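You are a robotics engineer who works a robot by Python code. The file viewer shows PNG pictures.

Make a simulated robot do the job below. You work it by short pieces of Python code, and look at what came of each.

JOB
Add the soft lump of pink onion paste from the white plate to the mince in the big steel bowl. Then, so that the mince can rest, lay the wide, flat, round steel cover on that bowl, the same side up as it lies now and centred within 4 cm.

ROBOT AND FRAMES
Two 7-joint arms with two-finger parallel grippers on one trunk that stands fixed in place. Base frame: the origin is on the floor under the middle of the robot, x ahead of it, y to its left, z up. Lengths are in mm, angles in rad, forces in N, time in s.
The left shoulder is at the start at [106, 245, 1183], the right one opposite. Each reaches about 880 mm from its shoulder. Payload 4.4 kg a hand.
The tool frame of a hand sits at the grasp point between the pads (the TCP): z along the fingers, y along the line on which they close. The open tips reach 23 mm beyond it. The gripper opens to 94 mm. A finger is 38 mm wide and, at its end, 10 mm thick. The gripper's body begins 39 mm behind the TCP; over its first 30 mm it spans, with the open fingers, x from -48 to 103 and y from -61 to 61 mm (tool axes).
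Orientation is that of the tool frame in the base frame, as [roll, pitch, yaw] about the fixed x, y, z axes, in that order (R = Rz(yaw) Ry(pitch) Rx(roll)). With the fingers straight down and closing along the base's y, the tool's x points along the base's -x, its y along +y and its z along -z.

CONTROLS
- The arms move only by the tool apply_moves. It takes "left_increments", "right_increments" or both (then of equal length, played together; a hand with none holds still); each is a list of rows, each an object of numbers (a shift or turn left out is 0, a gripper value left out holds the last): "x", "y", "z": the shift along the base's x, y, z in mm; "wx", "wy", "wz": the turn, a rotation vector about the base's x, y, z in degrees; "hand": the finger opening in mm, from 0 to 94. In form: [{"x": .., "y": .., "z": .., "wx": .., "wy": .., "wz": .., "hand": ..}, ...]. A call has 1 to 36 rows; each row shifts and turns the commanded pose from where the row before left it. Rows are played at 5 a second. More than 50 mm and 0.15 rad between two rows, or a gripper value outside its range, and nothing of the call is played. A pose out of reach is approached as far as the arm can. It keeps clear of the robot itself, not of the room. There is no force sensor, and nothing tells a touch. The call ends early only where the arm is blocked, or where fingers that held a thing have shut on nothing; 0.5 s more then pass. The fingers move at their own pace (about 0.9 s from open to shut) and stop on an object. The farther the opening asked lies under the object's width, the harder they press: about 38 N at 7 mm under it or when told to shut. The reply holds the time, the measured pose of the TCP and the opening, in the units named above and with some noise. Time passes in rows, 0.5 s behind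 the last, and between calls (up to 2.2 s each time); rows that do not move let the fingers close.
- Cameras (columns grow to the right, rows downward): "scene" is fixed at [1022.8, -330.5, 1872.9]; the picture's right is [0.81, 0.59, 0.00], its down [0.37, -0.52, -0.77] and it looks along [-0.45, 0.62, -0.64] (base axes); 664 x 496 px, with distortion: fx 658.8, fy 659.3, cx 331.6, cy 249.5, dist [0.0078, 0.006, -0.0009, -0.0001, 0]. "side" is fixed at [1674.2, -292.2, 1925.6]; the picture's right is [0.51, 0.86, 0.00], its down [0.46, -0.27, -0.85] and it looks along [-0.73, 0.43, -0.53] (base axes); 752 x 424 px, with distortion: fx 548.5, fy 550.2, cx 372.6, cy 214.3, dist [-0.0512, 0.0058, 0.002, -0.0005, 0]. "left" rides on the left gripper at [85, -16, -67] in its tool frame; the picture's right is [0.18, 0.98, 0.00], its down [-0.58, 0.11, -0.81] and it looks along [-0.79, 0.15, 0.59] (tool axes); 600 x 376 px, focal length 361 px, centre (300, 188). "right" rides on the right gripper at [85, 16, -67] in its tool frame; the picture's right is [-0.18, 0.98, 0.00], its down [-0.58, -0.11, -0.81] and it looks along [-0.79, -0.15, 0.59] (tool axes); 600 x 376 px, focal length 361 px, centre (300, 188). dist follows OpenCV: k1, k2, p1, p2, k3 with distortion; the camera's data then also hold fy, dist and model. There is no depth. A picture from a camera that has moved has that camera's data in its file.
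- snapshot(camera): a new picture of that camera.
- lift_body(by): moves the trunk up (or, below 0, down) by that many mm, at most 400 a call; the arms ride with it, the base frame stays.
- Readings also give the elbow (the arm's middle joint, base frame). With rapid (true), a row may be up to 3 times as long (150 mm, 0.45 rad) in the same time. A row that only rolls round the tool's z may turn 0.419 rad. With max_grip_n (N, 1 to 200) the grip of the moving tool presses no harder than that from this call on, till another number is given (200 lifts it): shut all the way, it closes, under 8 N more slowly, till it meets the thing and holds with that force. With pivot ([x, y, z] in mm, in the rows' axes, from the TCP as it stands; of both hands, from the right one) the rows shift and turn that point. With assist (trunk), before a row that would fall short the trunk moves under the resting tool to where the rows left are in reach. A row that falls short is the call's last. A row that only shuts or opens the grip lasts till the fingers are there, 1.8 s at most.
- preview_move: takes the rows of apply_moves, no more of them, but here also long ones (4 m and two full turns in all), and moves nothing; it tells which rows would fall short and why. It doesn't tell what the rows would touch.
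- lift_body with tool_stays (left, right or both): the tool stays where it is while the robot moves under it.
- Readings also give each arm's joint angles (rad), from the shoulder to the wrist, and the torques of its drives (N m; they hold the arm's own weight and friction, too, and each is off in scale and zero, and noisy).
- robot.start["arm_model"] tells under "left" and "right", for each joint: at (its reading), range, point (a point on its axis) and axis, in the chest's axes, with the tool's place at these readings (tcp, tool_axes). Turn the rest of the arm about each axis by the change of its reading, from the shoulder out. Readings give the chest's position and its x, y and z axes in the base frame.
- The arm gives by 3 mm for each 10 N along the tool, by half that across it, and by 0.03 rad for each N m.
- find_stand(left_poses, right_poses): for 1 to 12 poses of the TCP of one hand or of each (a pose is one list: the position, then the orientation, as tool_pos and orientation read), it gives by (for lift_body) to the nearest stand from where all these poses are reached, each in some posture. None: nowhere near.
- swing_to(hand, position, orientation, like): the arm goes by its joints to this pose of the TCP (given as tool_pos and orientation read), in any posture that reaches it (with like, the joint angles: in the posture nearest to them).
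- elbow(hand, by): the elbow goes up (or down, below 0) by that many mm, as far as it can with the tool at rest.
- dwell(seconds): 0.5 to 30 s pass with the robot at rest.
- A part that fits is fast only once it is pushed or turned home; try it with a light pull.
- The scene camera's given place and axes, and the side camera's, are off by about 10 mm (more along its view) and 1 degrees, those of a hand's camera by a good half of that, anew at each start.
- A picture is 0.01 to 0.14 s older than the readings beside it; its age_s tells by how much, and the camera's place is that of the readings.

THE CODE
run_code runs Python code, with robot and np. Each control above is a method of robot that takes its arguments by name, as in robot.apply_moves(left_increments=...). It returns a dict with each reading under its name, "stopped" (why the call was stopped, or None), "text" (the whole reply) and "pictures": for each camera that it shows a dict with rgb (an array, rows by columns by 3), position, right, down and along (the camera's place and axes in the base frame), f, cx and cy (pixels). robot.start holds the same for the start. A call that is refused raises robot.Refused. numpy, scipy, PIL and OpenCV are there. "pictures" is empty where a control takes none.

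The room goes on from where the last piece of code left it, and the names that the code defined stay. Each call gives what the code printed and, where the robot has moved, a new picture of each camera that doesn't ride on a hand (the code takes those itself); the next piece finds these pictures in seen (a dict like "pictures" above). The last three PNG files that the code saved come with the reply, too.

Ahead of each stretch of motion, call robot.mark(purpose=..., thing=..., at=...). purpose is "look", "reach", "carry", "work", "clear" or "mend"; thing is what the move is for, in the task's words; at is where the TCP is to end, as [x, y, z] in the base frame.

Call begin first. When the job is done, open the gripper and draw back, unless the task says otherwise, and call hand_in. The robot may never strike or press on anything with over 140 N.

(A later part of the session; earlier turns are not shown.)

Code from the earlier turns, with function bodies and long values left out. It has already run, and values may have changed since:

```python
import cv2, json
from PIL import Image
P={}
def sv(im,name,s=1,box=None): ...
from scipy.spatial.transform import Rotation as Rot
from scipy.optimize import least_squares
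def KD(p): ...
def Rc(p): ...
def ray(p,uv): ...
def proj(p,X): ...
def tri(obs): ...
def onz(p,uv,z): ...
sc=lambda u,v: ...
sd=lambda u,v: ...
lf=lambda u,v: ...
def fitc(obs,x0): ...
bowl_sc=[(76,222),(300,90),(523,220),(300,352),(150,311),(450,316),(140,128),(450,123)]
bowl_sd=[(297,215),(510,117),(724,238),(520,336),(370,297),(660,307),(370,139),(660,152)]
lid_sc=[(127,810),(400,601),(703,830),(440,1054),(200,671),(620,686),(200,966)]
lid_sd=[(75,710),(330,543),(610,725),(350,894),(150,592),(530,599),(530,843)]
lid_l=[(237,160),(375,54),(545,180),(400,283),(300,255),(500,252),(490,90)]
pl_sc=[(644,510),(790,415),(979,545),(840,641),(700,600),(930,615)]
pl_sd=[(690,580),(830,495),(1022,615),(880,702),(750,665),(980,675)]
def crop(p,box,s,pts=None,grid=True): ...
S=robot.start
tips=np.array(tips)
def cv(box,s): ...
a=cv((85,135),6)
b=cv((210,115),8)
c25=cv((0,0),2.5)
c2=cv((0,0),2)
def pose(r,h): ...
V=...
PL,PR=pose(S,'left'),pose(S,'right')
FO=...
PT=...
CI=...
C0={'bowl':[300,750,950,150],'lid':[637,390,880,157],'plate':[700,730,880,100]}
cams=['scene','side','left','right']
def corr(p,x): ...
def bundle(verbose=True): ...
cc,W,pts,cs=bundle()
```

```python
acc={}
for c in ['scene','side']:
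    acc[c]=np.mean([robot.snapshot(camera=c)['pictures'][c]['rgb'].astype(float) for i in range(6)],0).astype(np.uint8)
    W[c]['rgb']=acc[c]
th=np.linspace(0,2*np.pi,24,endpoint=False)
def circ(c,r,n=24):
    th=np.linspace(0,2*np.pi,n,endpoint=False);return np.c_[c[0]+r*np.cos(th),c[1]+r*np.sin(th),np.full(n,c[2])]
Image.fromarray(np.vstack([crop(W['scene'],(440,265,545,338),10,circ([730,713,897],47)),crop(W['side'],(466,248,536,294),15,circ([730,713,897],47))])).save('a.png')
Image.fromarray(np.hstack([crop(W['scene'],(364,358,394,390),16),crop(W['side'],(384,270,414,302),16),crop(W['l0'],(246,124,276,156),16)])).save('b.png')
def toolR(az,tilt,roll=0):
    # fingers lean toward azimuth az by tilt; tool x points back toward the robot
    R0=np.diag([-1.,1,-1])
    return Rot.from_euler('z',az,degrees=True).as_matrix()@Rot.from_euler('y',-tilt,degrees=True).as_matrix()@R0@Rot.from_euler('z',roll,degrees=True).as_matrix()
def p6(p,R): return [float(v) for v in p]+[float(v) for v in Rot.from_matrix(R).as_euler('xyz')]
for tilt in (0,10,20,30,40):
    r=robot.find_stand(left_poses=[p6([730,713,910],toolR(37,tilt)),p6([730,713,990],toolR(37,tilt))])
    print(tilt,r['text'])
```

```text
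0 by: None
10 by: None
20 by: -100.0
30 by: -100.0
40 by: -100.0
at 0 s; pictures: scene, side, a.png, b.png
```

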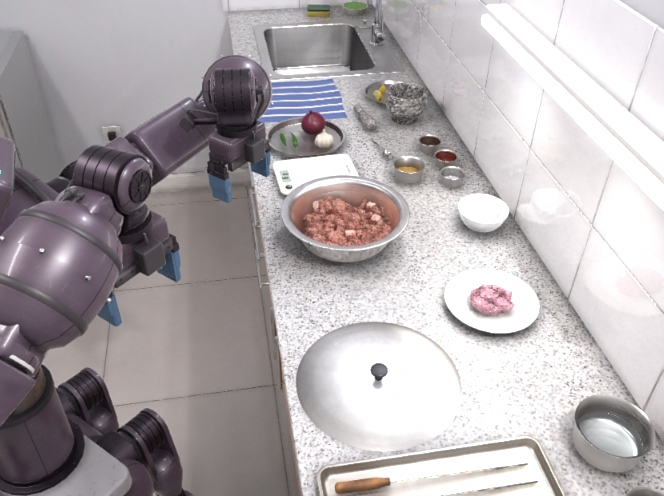

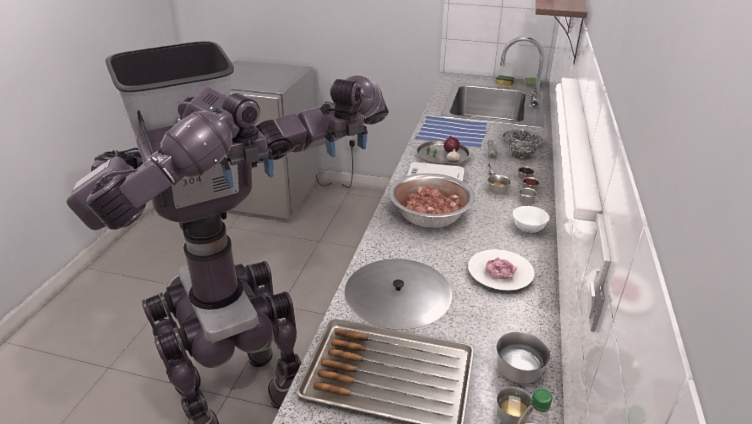

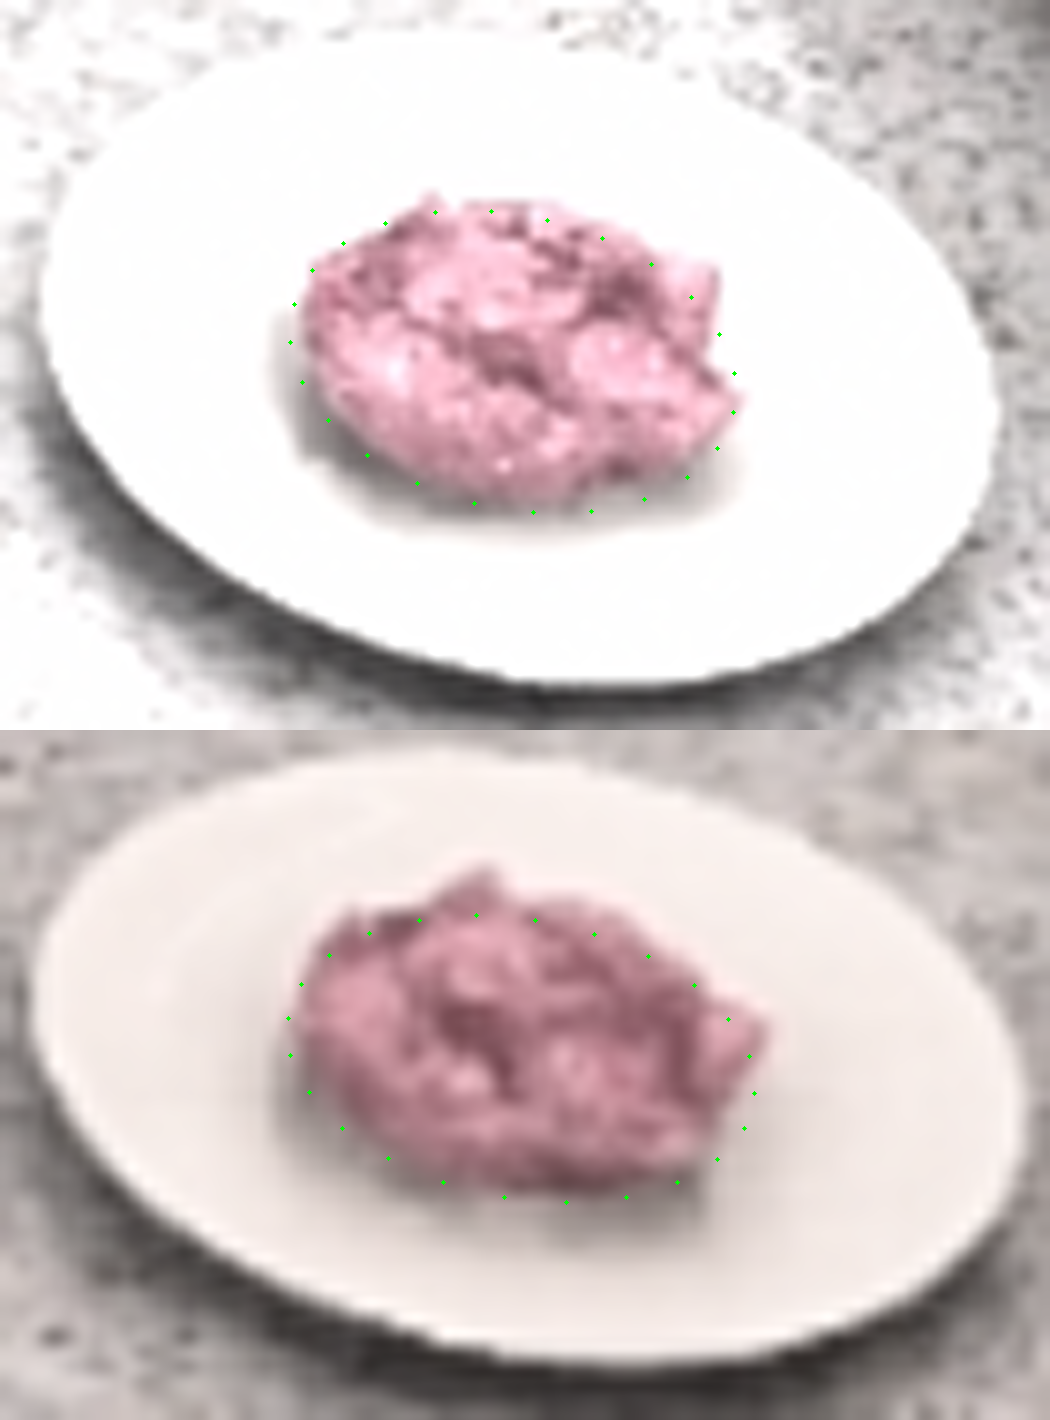

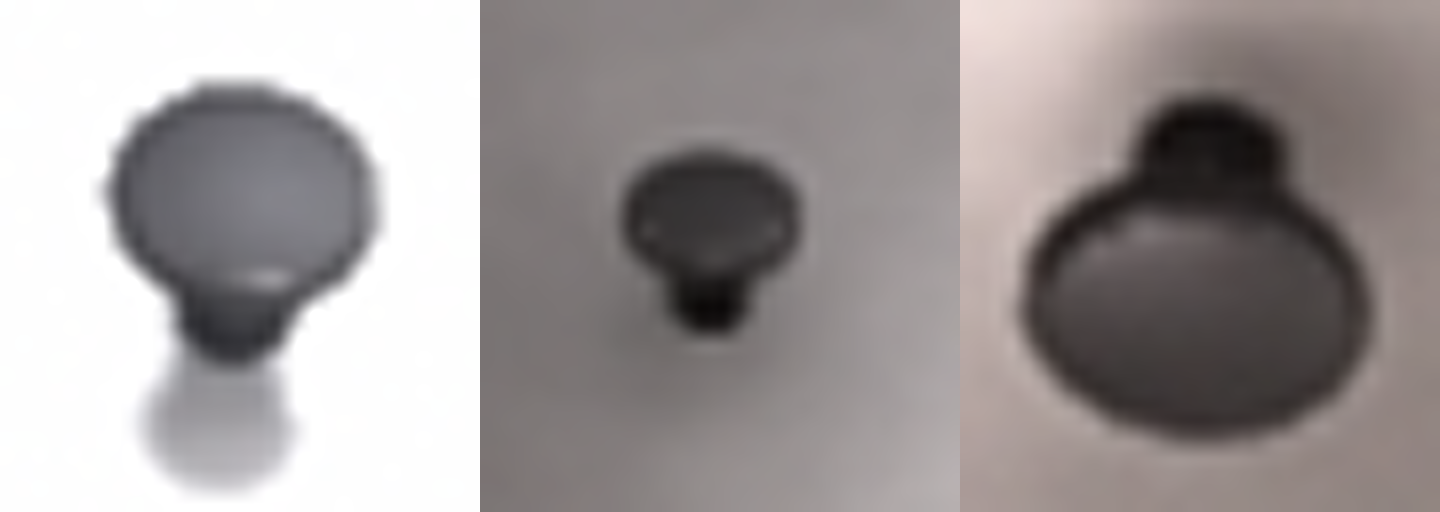

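```python
for tilt in (10,12,14,16,18,20,25,35,45):
    print(tilt,[robot.find_stand(left_poses=[p6([730,713,z],toolR(37,tilt))])['text'] for z in (915,960)])
print(robot.find_stand(left_poses=[p6([642,399,912],toolR(15,0)),p6([342,727,996],toolR(50,0))])['text'])
print('sill',tri([(W['scene'],c2(965,33)),(W['side'],c2(1112,170))]))
for uv in [(1030,445),(1140,600),(1280,810)]: print('wall',onz(W['scene'],c2(*uv),880).round())
for uv in [(510,390),(560,700),(605,990)]: print('edge',onz(W['scene'],c2(*uv),880).round())
def ortho(p,c,half,z,s):
    g=(np.arange(int(2*half*s))+.5)/s-half
    X,Y=np.meshgrid(c[0]+g,c[1]-g)
    uv=proj(p,np.c_[X.ravel(),Y.ravel(),np.full(X.size,z)]).astype(np.float32)
    return cv2.remap(p['rgb'],uv[:,0].reshape(X.shape),uv[:,1].reshape(X.shape),cv2.INTER_CUBIC)
Image.fromarray(np.hstack([ortho(W[c],(730,713),110,902,3) for c in ('scene','side')])).save('a.png')
e=cv((440,265),10);f=cv((466,248),15)
print(tri([(W['scene'],e(434,194)),(W['side'],f(486,868-730))]),tri([(W['scene'],e(718,268)),(W['side'],f(768,1023-730))]),tri([(W['scene'],e(500,355)),(W['side'],f(468,1020-730))]))
```

```text
10 ['by: None', 'by: None']
12 ['by: -100.0', 'by: None']
14 ['by: -100.0', 'by: -100.0']
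16 ['by: -100.0', 'by: -100.0']
18 ['by: -100.0', 'by: -100.0']
20 ['by: -100.0', 'by: -100.0']
25 ['by: -100.0', 'by: -100.0']
35 ['by: -100.0', 'by: -100.0']
45 ['by: -100.0', 'by: -100.0']
by: 0.0
sill (array([ 431.7, 1155.1, 1314.8]), [np.float64(0.8), np.float64(0.8)])
wall [ 653. 1032.  880.]
wall [864. 835. 880.]
wall [1068.  633.  880.]
edge [ 46. 740. 880.]
edge [442. 350. 880.]
edge [669. 124. 880.]
(array([702.9, 723. , 922.8]), [np.float64(0.2), np.float64(0.2)]) (array([758. , 752.4, 908.9]), [np.float64(0.0), np.float64(0.0)]) (array([733.4, 692.8, 915.7]), [np.float64(0.4), np.float64(0.4)])
at 0 s; pictures: scene, side, a.png
```

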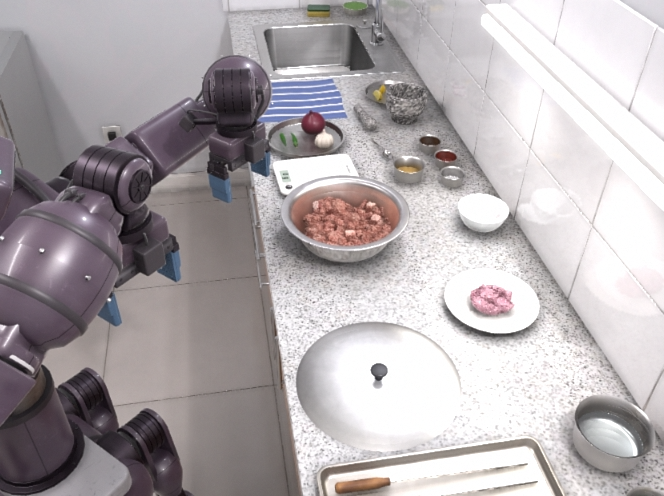

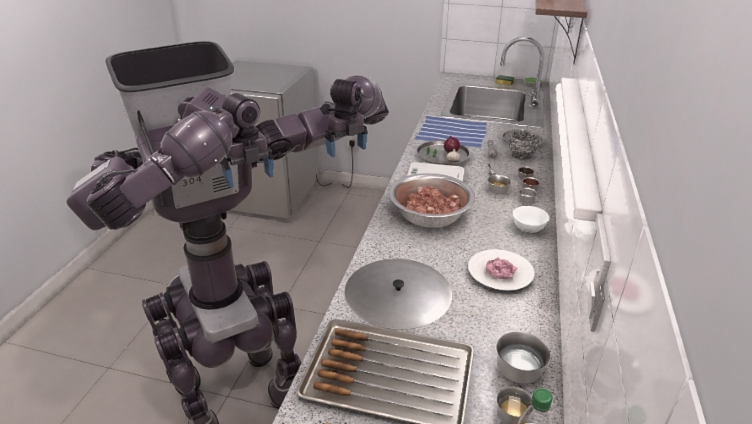

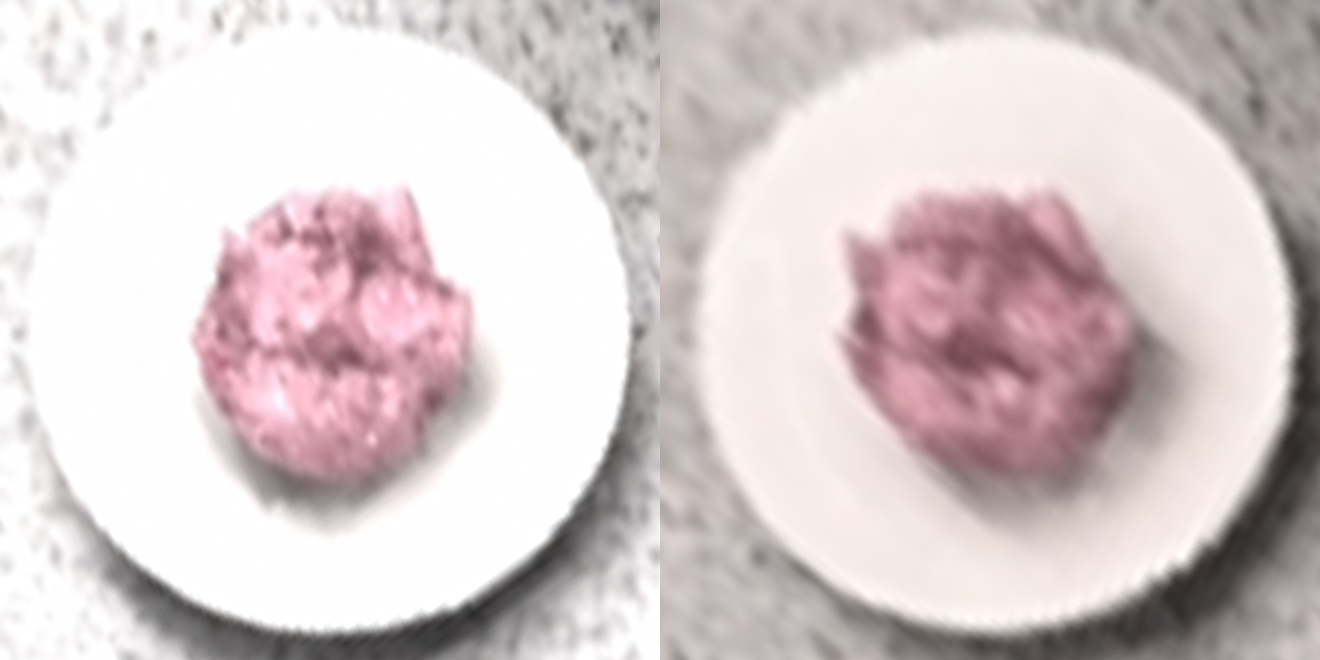

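```python
robot.mark(purpose='reach',thing='lump of pink onion paste',at=[730,713,915])
r=robot.lift_body(by=-100);print(r['text'])
from scipy.interpolate import CubicSpline, PchipInterpolator
from scipy.spatial.transform import Slerp
def path(p0,R0,wps,step=42,astep=7.5,ease=True):
    ps=np.array([p0]+[w[0] for w in wps],float);Rs=Rot.from_matrix([R0]+[w[1] for w in wps])
    seg=[max(np.linalg.norm(ps[i+1]-ps[i])/step,np.degrees((Rs[i+1]*Rs[i].inv()).magnitude())/astep,1e-3) for i in range(len(wps))]
    t=np.r_[0,np.cumsum(seg)];n=int(np.ceil(t[-1]))
    w=np.ones(n)
    if ease and n>=2: w=np.r_[.5,np.ones(n-1),.5]
    u=np.r_[0,np.cumsum(w)]/w.sum()*t[-1];u=np.clip(u,0,t[-1])
    Q=PchipInterpolator(t,ps)(u);RR=Slerp(t,Rs)(u);rows=[]
    for i in range(1,len(u)):
        d=Q[i]-Q[i-1];wv=np.degrees((RR[i]*RR[i-1].inv()).as_rotvec())
        rows.append(dict(zip(['x','y','z','wx','wy','wz'],map(float,np.r_[d,wv]))))
    return rows
cp,cR=pose(r,'left')
u37=np.array([np.cos(np.radians(37)),np.sin(np.radians(37)),0])
G=np.array([730,713,916.])
pre=G-70*u37+[0,0,64]
for tilt in (14,17,20):
    rows=path(cp,cR,[(pre,toolR(37,5)),(G-10*u37+[0,0,38],toolR(37,tilt)),(G,toolR(37,tilt))])
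    print(len(rows),robot.preview_move(left_increments=rows)['text'])
```

```text
time_s: 1.8
left_tool_pos: [325.4, 400.5, 1124.3]
left_orientation: [3.14, 0.003, 3.141]
left_grip_width: 94.0
left_joint angles: [-0.539, 1.4, 1.902, 2.478, 2.297, -2.012, 0.834]
left_joint torques: [-3.83, 8.58, 5.32, -4.84, -0.04, 0.01, -0.02]
left_elbow: [106.5, 610.0, 1115.8]
right_tool_pos: [452.4, 55.7, 1182.7]
right_orientation: [3.141, 0.003, -3.141]
right_grip_width: 94.4
right_joint angles: [2.307, 0.55, -0.764, 1.983, -1.117, 2.011, -1.042]
right_joint torques: [19.58, 5.9, 8.76, 0.14, -0.36, 0.19, 0.28]
right_elbow: [586.2, -224.4, 1183.7]
trunk travel left (down, up): [-94.0, 295.0]
chest position: [169.7, 0.1, 1085.4]
chest axes: [[0.8408, 0.0001, -0.5413], [-0.0001, 1.0, 0.0], [0.5413, 0.0, 0.8408]]
15 every row is in reach
15 every row is in reach
15 every row is in reach
at 2 s; pictures: scene, side
```

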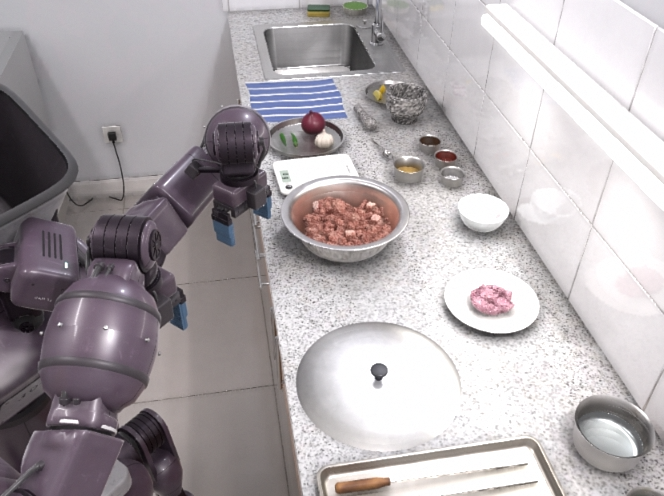

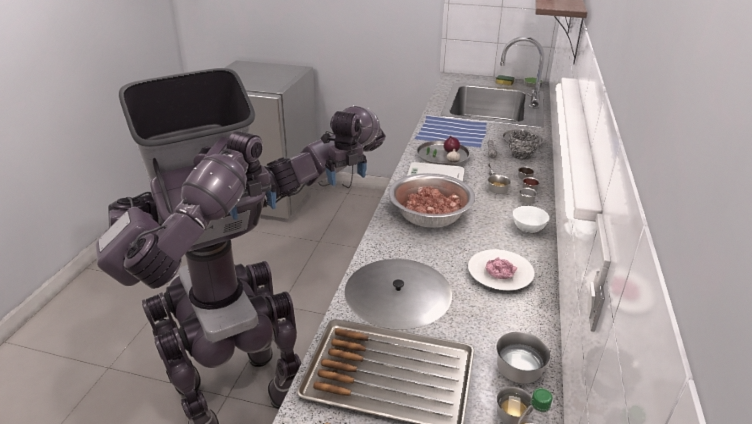

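```python
def go(wps,hand=None,step=42,preview=True,**kw):
    global cp,cR,r
    rows=path(cp,cR,wps,step)
    if hand is not None: rows[0]['hand']=hand
    if preview:
        t=robot.preview_move(left_increments=rows)['text']
        if 'every row is in reach' not in t: print(t); raise RuntimeError('reach')
    r=robot.apply_moves(left_increments=rows,**kw)
    cp,cR=np.array(wps[-1][0],float),wps[-1][1]
    show(r);return r
def show(r): print({k:r[k] for k in ['stopped','time_s','left_tool_pos','left_orientation','left_grip_width','left_elbow','left_joint angles','left_joint torques','chest position']})
def look(name):
    s=robot.snapshot(camera='left');p=s['pictures']['left'];V[name]=(p,'left',None);W[name]=corr(p,cc['left']);return s
go([(G-60*u37+[0,0,59],toolR(37,4))])
s1=look('l1')
Image.fromarray(crop(W['l1'],(0,0,600,376),2.5,np.vstack([circ(cs['plate'],cs['plate'][3],48),circ([730,713,902],47)]))).save('a.png')
```

```text
{'stopped': None, 'time_s': 5.1, 'left_tool_pos': [683.8, 677.2, 973.6], 'left_orientation': [3.141, 0.066, -2.495], 'left_grip_width': 94.0, 'left_elbow': [350.3, 566.3, 1173.1], 'left_joint angles': [-0.902, 2.093, 1.211, 1.028, 1.95, -1.361, 0.428], 'left_joint torques': [12.59, -2.27, 7.76, -3.12, -0.17, 0.15, 0.03], 'chest position': [172.7, -0.0, 1083.6]}
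at 5 s; pictures: scene, side, a.png
```

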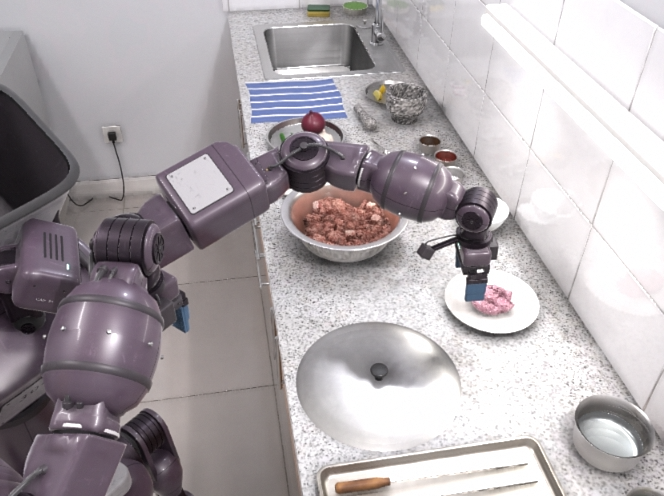

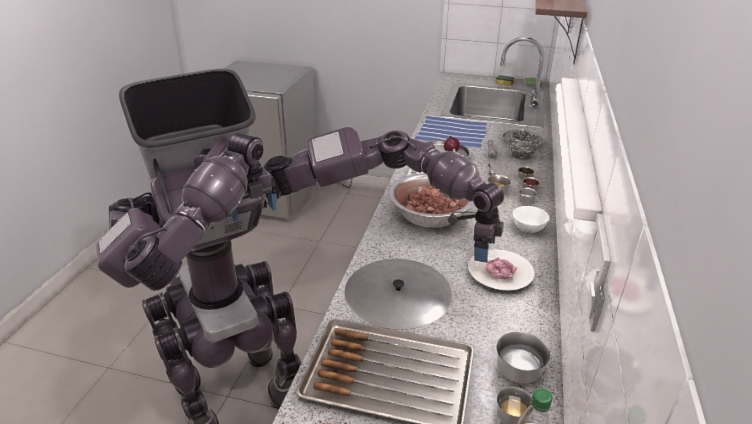

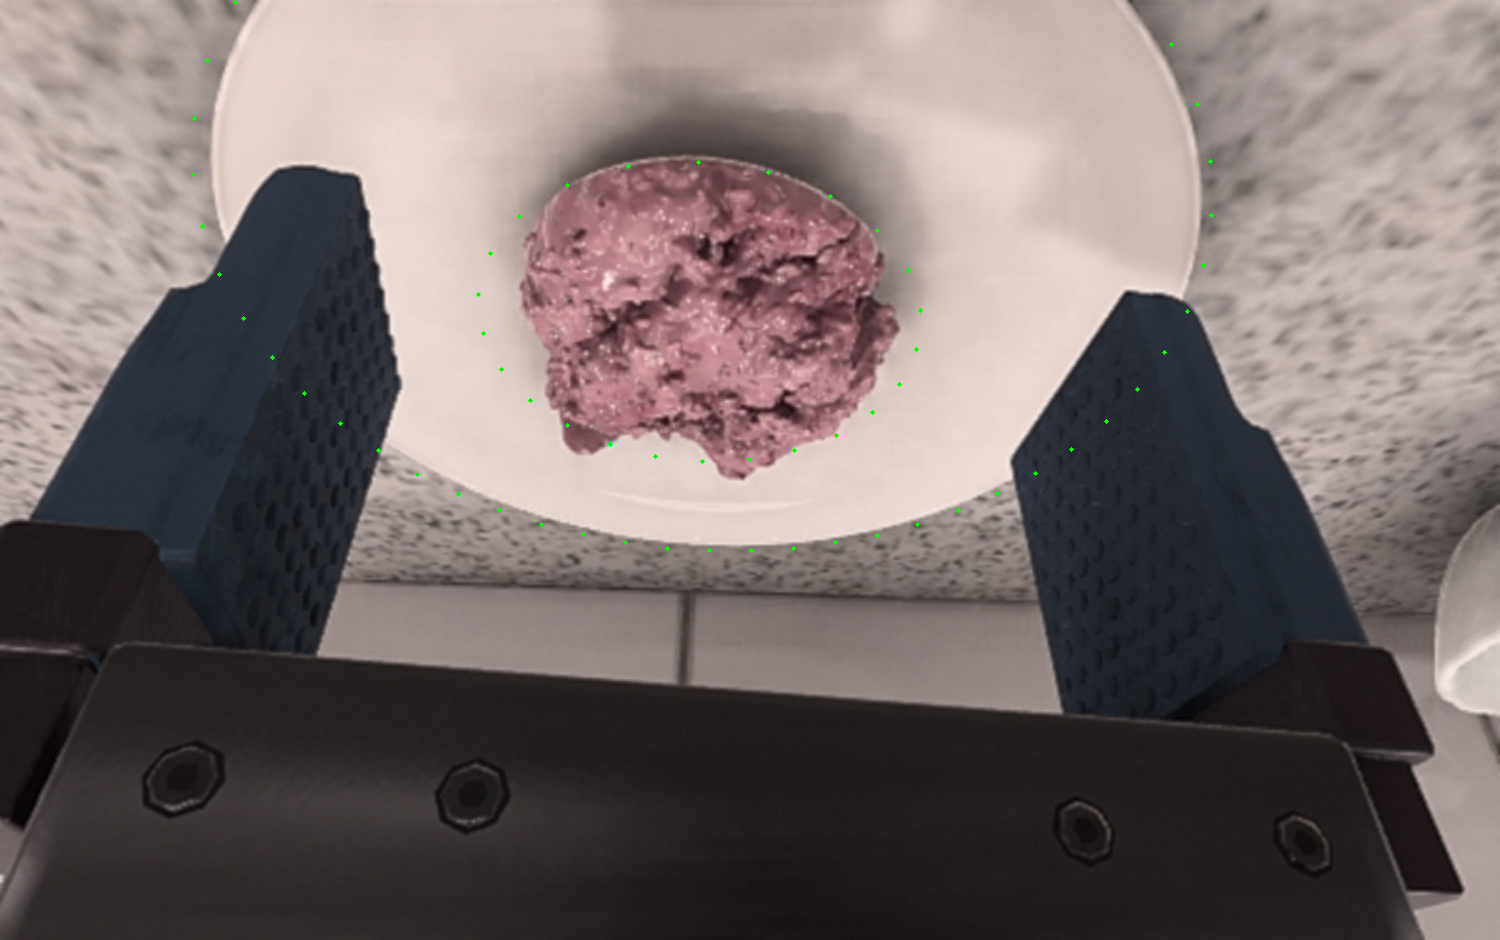

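```python
CI['plate']+=[('l1',c25(*u)) for u in [(256,0),(211,150),(222,245),(390,446),(540,517),(740,546),(900,522),(1010,479),(1186,290),(1202,195),(1180,85),(1129,0)]]
PT['spike']=[('scene',e(718,268)),('side',f(768,1023-730)),('l1',c25(738,478))]
PT['spike2']=[('scene',e(434,194)),('side',f(486,868-730)),('l1',c25(898,326))]
print(tri([(W['scene'],e(740,398)),(W['l1'],c25(580,452))]))
cc,W,pts,cs=bundle()
P1=pose(s1,'left')
t1=np.array([P1[0]+P1[1]@[x,y,22.3] for y in (-57,-47,47,57) for x in(-18,18)])
Wsc=corr(seen['scene'],cc['scene']);Wsd=corr(seen['side'],cc['side'])
Image.fromarray(np.hstack([crop(Wsc,(440,240,520,320),9,t1),crop(Wsd,(460,225,508,273),15,t1)])).save('b.png')
im=np.hstack([ortho(W['l1'],(730,713),70,z,5) for z in (897,907)])
for k in (0,1):
  for y in (-47,0,47):
    v=np.array([-u37[1],u37[0]]);A=y*v-19*u37[:2];B=y*v+19*u37[:2]
    cv2.line(im,(int(350+700*k+5*A[0]),int(350-5*A[1])),(int(350+700*k+5*B[0]),int(350-5*B[1])),(0,255,0),1)
Image.fromarray(im).save('a.png')
```

```text
(array([777.6, 718.4, 907.3]), [np.float64(0.3), np.float64(0.3)])
scene [10.95  8.99 -3.86 -0.47 -0.9  -0.07]
side [ 2.45 -2.64 -4.94  0.08  0.21  0.33]
left [ 3.1  -2.07 -1.27 -0.38  0.42  0.06]
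right [ 2.13 -2.52  2.82 -0.16  0.09 -0.02]
[18.19523748 22.2541676 ] fing 1.1
knob [641.8 399.2 907.3] [1.7 1.4 2.2] 0.2
fat1 [352.8 821.4 929.3] [6.9 9.  7.9] 0.4
fat2 [370.5 701.8 923.8] [6.5 7.8 7.6] 0.3
fat3 [391.  785.2 927.2] [6.3 8.3 7.5] 0.2
sk1 [710.7 160.3 890.5] [2.2 2.1 4. ] 0.9
onion [ -29.3 1098.7  912.7] [14.3 15.9 11.3] 0.2
garlic [  40.7 1055.6  896. ] [12.7 14.5 10.8] 0.0
sponge [-625.2 1944.9  888.2] [34.7 41.4 19.2] 0.3
spike [757.7 754.3 905.5] [1.6 1.8 2. ] 0.2
spike2 [693.5 734.9 904.6] [1.7 2.7 3. ] 3.4
bowl [341.3 728.  962.1 149.7] [1.5 1.9 2.  1. ] 1.5
lid [641.9 398.8 878.3 156. ] [1.6 1.4 2.1 0.7] 2.2
plate [729.3 715.5 897.2 100.1] [1.2 1.3 1.8 0.8] 1.6
Traceback (most recent call last):
  File "code9", line 7, in <module>
    P1=pose(s1,'left')
  File "code4", line 4, in pose
    def pose(r,h): return np.array(r[h+'_tool_pos'],float),Rot.from_euler('xyz',r[h+'_orientation']).as_matrix()
                                   ~^^^^^^^^^^^^^^^
KeyError: 'left_tool_pos'
at 5 s; pictures: none, as the robot has not moved
```

```python
del PT['spike2']
P1=pose(r,'left')
t1=np.array([P1[0]+P1[1]@[x,y,22.3] for y in (-57,-47,47,57) for x in(-18,18)])
sn={c:robot.snapshot(camera=c)['pictures'][c] for c in ('scene','side')}
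Wsc=corr(sn['scene'],cc['scene']);Wsd=corr(sn['side'],cc['side'])
Image.fromarray(np.hstack([crop(Wsc,(440,240,520,320),9,t1),crop(Wsd,(460,225,508,273),15,t1)])).save('b.png')
im=np.hstack([ortho(W['l1'],(730,713),70,z,5) for z in (894,904)])
for k in (0,1):
  for y in (-47,0,47):
    v=np.array([-u37[1],u37[0]]);A=y*v-19*u37[:2];B=y*v+19*u37[:2]
    cv2.line(im,(int(350+700*k+5*A[0]),int(350-5*A[1])),(int(350+700*k+5*B[0]),int(350-5*B[1])),(0,255,0),1)
Image.fromarray(im).save('a.png')
# counter height: wall foot line seen from l1 and scene
for z in (870,875,880):
    A=onz(W['scene'],c2(1030,445),z);B=onz(W['scene'],c2(1280,810),z);n=np.cross(B-A,[0,0,1]);n/=np.linalg.norm(n)
    print(z,[(onz(W['l1'],c25(*u),z)-A)@n for u in [(350,581),(686,590),(1030,601)]])
print(tri([(W['scene'],c2(1140,598)),(W['l1'],c25(686,590))]))
for tilt in (6,8,10,12):
    rows=path(cp,cR,[(G-6*u37+[0,0,36],toolR(37,tilt)),(G-[0,0,4],toolR(37,tilt)),(G-12*u37+[0,0,60],toolR(37,tilt))])
    print(tilt,len(rows),robot.preview_move(left_increments=rows)['text'])
```

```text
870 [np.float64(-8.979066694539634), np.float64(-10.325326186364661), np.float64(-13.45862885116535)]
875 [np.float64(-2.0953543459854798), np.float64(-3.400113853247296), np.float64(-6.436828889131847)]
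880 [np.float64(4.788358002568472), np.float64(3.525098479869996), np.float64(0.5849710729016776)]
(array([863.8, 836. , 876.7]), [np.float64(1.6), np.float64(1.6)])
6 5 every row is in reach
8 5 every row is in reach
10 5 every row is in reach
12 5 every row is in reach
at 5 s; pictures: scene, side, b.png, a.png
```

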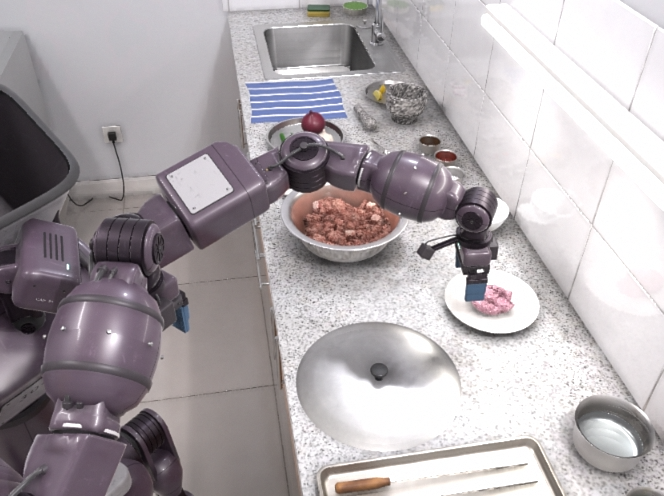

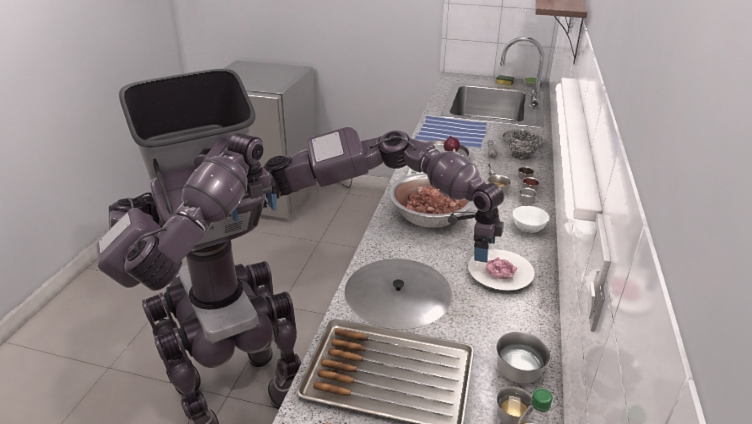

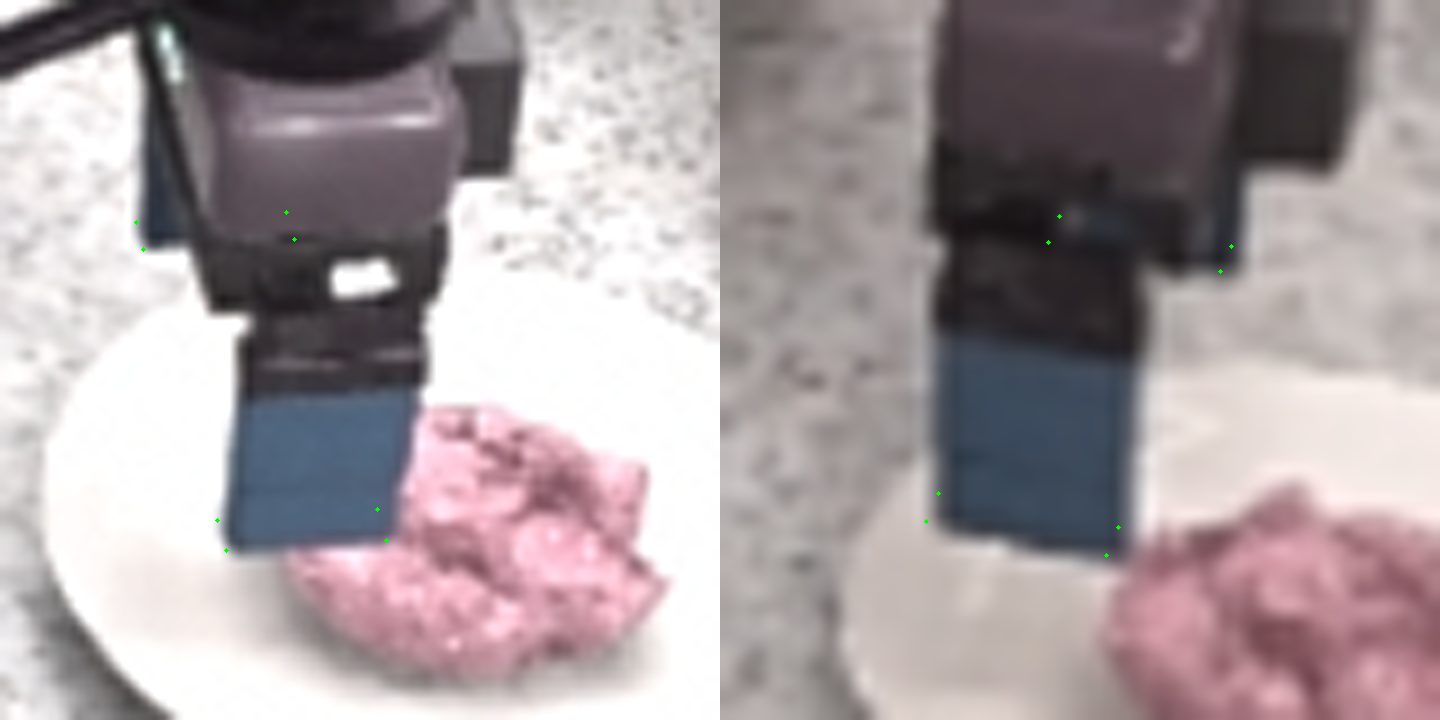

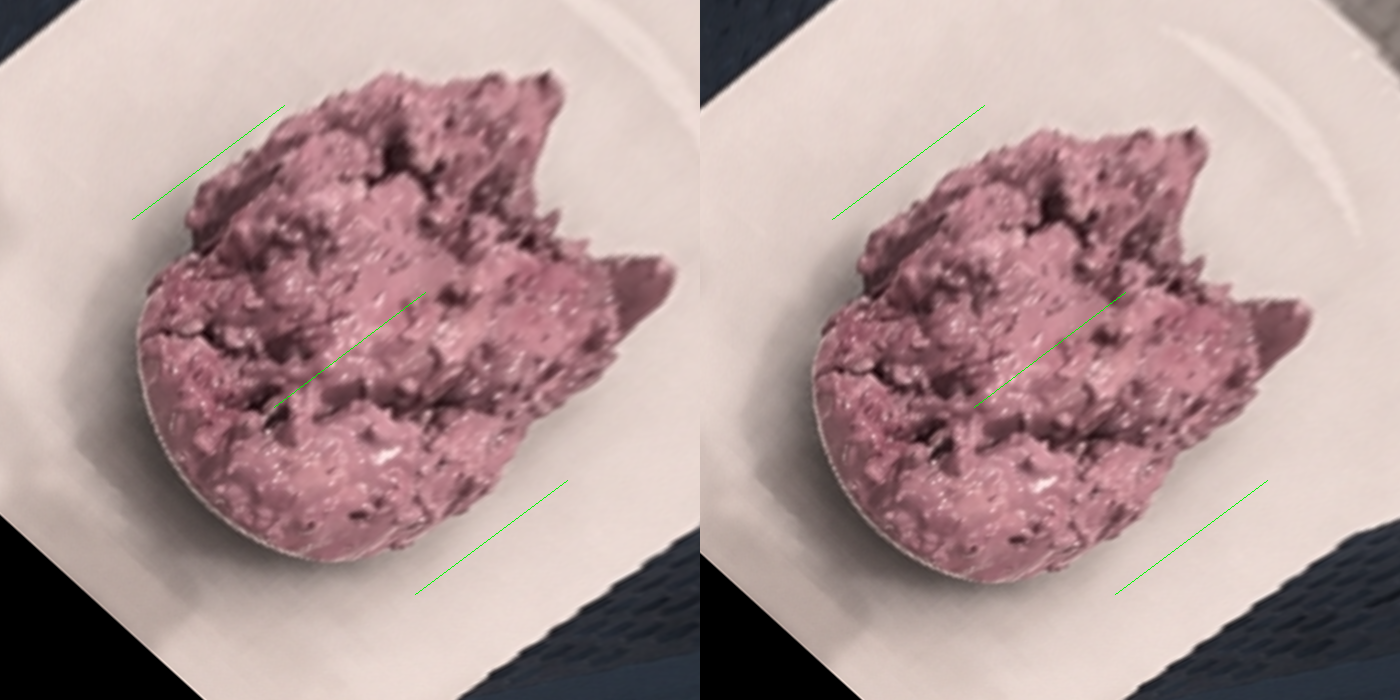

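```python
G=np.array([726.,713.6,915.5])
robot.mark(purpose='reach',thing='lump of pink onion paste',at=[728,714,914])
go([(G-4*u37+[0,0,36],toolR(37,7)),(G,toolR(37,7))],step=24)
look('l2')
Image.fromarray(crop(W['l2'],(0,0,600,376),2)).save('a.png')
def fixed(b1,b2,s1,s2,name='b.png',pts=None):
    global Wsc,Wsd
    Wsc=corr(robot.snapshot(camera='scene')['pictures']['scene'],cc['scene']);Wsd=corr(robot.snapshot(camera='side')['pictures']['side'],cc['side'])
    A=crop(Wsc,b1,s1,pts);B=crop(Wsd,b2,s2,pts);h=max(A.shape[0],B.shape[0])
    Image.fromarray(np.hstack([np.pad(X,((0,h-X.shape[0]),(0,0),(0,0))) for X in (A,B)])).save(name)
fixed((440,240,545,340),(465,225,540,296),7,10)
```

```text
{'stopped': None, 'time_s': 6.5, 'left_tool_pos': [729.2, 714.2, 915.6], 'left_orientation': [-3.135, 0.118, -2.495], 'left_grip_width': 94.0, 'left_elbow': [418.6, 524.3, 1135.6], 'left_joint angles': [-1.101, 2.342, 1.082, 0.604, 2.251, -1.22, 0.178], 'left_joint torques': [15.11, -8.03, 4.72, -5.66, -0.09, 0.17, 0.04], 'chest position': [172.3, 0.4, 1085.1]}
at 7 s; pictures: scene, side, a.png, b.png
```

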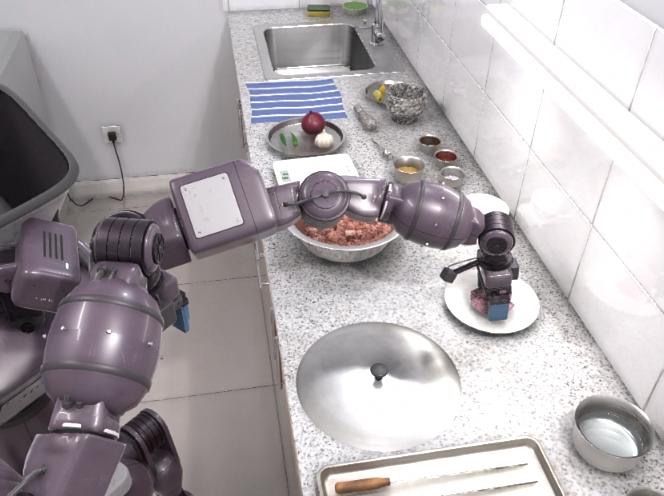

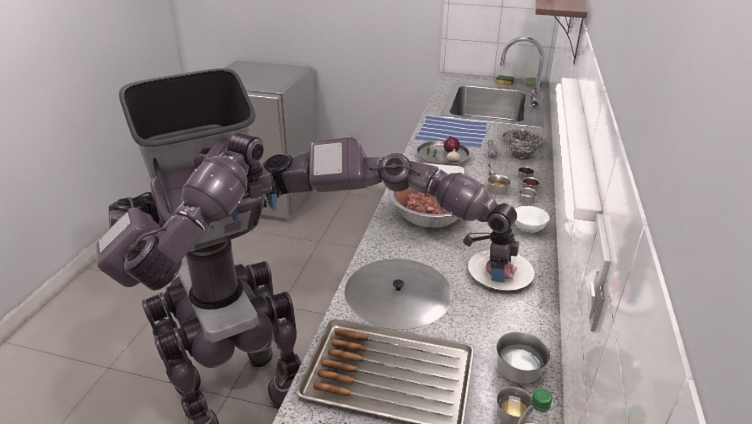

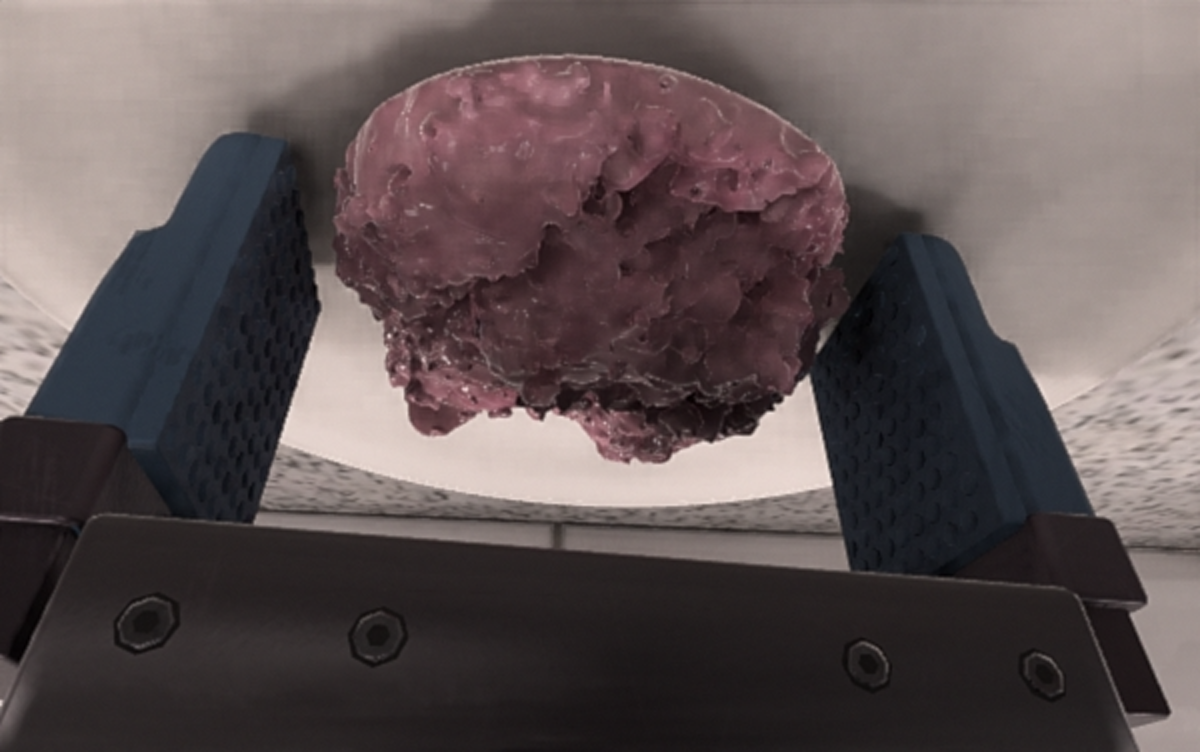

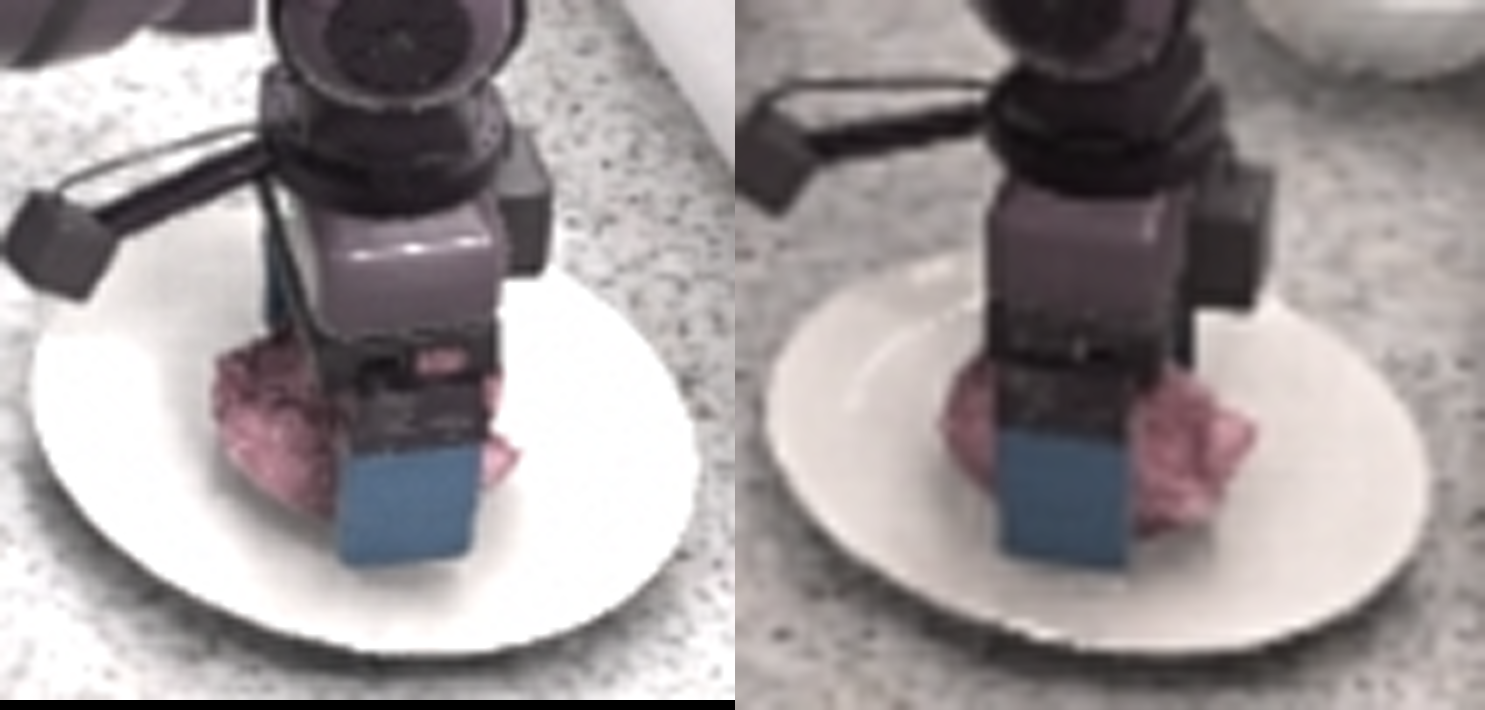

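```python
r=robot.apply_moves(left_increments=[{'hand':50}],max_grip_n=6);show(r)
look('l3')
Image.fromarray(crop(W['l3'],(0,0,600,376),2)).save('a.png')
B=np.array([341.,728,0])
wp=[(G-14*u37+[0,0,55],toolR(37,7)),(np.array([600,712,1030.]),toolR(45,4)),(np.array([400,725,1032.]),toolR(58,2)),(np.array([341,728,1000.]),toolR(62,2))]
rows=path(cp,cR,wp+[(np.array([341,728,960.]),toolR(62,2))]);print(len(rows),robot.preview_move(left_increments=rows)['text'])
```

```text
{'stopped': 'stopped in row 1 (left hand): the held thing left the tool; the commanded pose is now the measured one', 'time_s': 10.6, 'left_tool_pos': [729.1, 714.1, 915.4], 'left_orientation': [-3.139, 0.118, -2.496], 'left_grip_width': 49.3, 'left_elbow': [418.6, 524.3, 1135.6], 'left_joint angles': [-1.1, 2.342, 1.08, 0.607, 2.248, -1.218, 0.182], 'left_joint torques': [14.97, -8.2, 4.79, -5.73, -0.03, 0.05, -0.04], 'chest position': [172.3, 0.3, 1085.1]}
13 every row is in reach
at 11 s; pictures: scene, side, a.png
```

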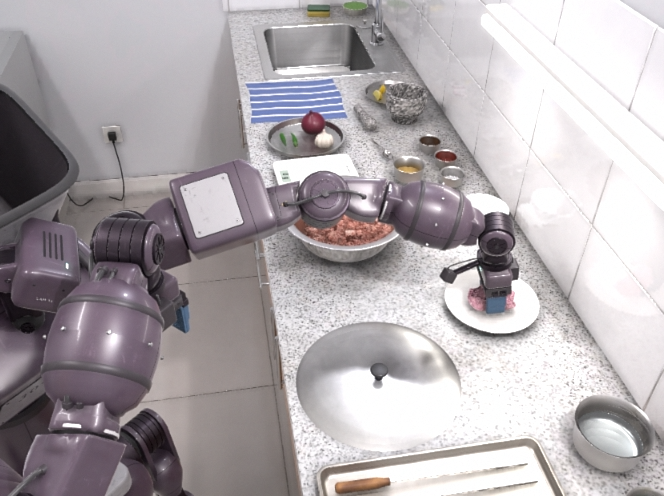

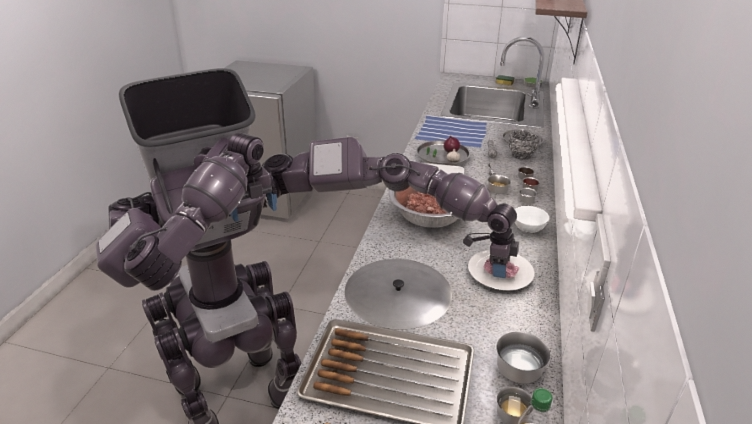

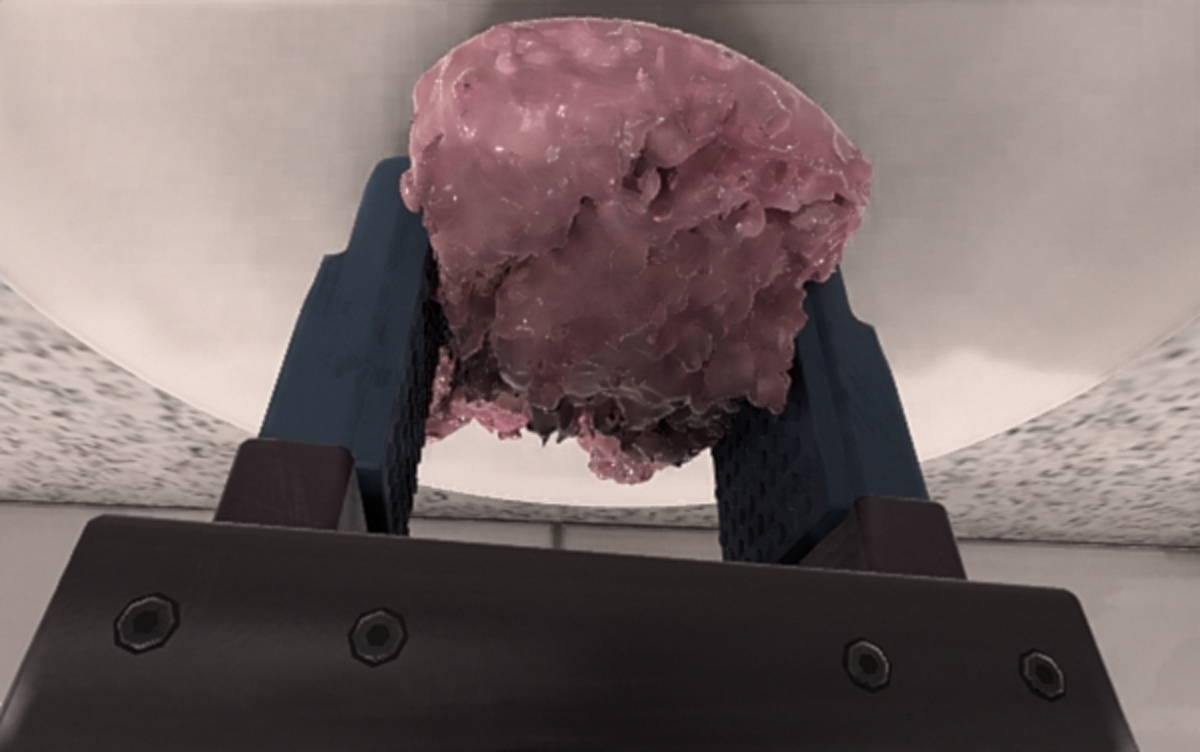

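```python
cp,cR=pose(r,'left')
robot.mark(purpose='carry',thing='lump of pink onion paste',at=[341,728,965])
go([(cp+[-14,-6,50],toolR(37,7))],step=22)
look('l4')
Image.fromarray(crop(W['l4'],(0,0,600,376),2)).save('a.png')
fixed((440,230,545,340),(465,220,540,296),7,10)
print(tri([(W['scene'],sc(195,192)),(W['side'],sd(450,200))]))
```

```text
{'stopped': None, 'time_s': 12.0, 'left_tool_pos': [714.2, 708.6, 965.5], 'left_orientation': [-3.139, 0.118, -2.496], 'left_grip_width': 48.8, 'left_elbow': [391.8, 540.7, 1172.3], 'left_joint angles': [-0.86, 2.243, 0.953, 0.768, 2.176, -1.265, 0.255], 'left_joint torques': [14.15, -1.53, 6.22, -6.08, 0.02, 0.08, 0.02], 'chest position': [172.1, -0.4, 1083.3]}
(array([233.1, 753.8, 916.1]), [np.float64(1.0), np.float64(1.0)])
at 12 s; pictures: scene, side, a.png, b.png
```

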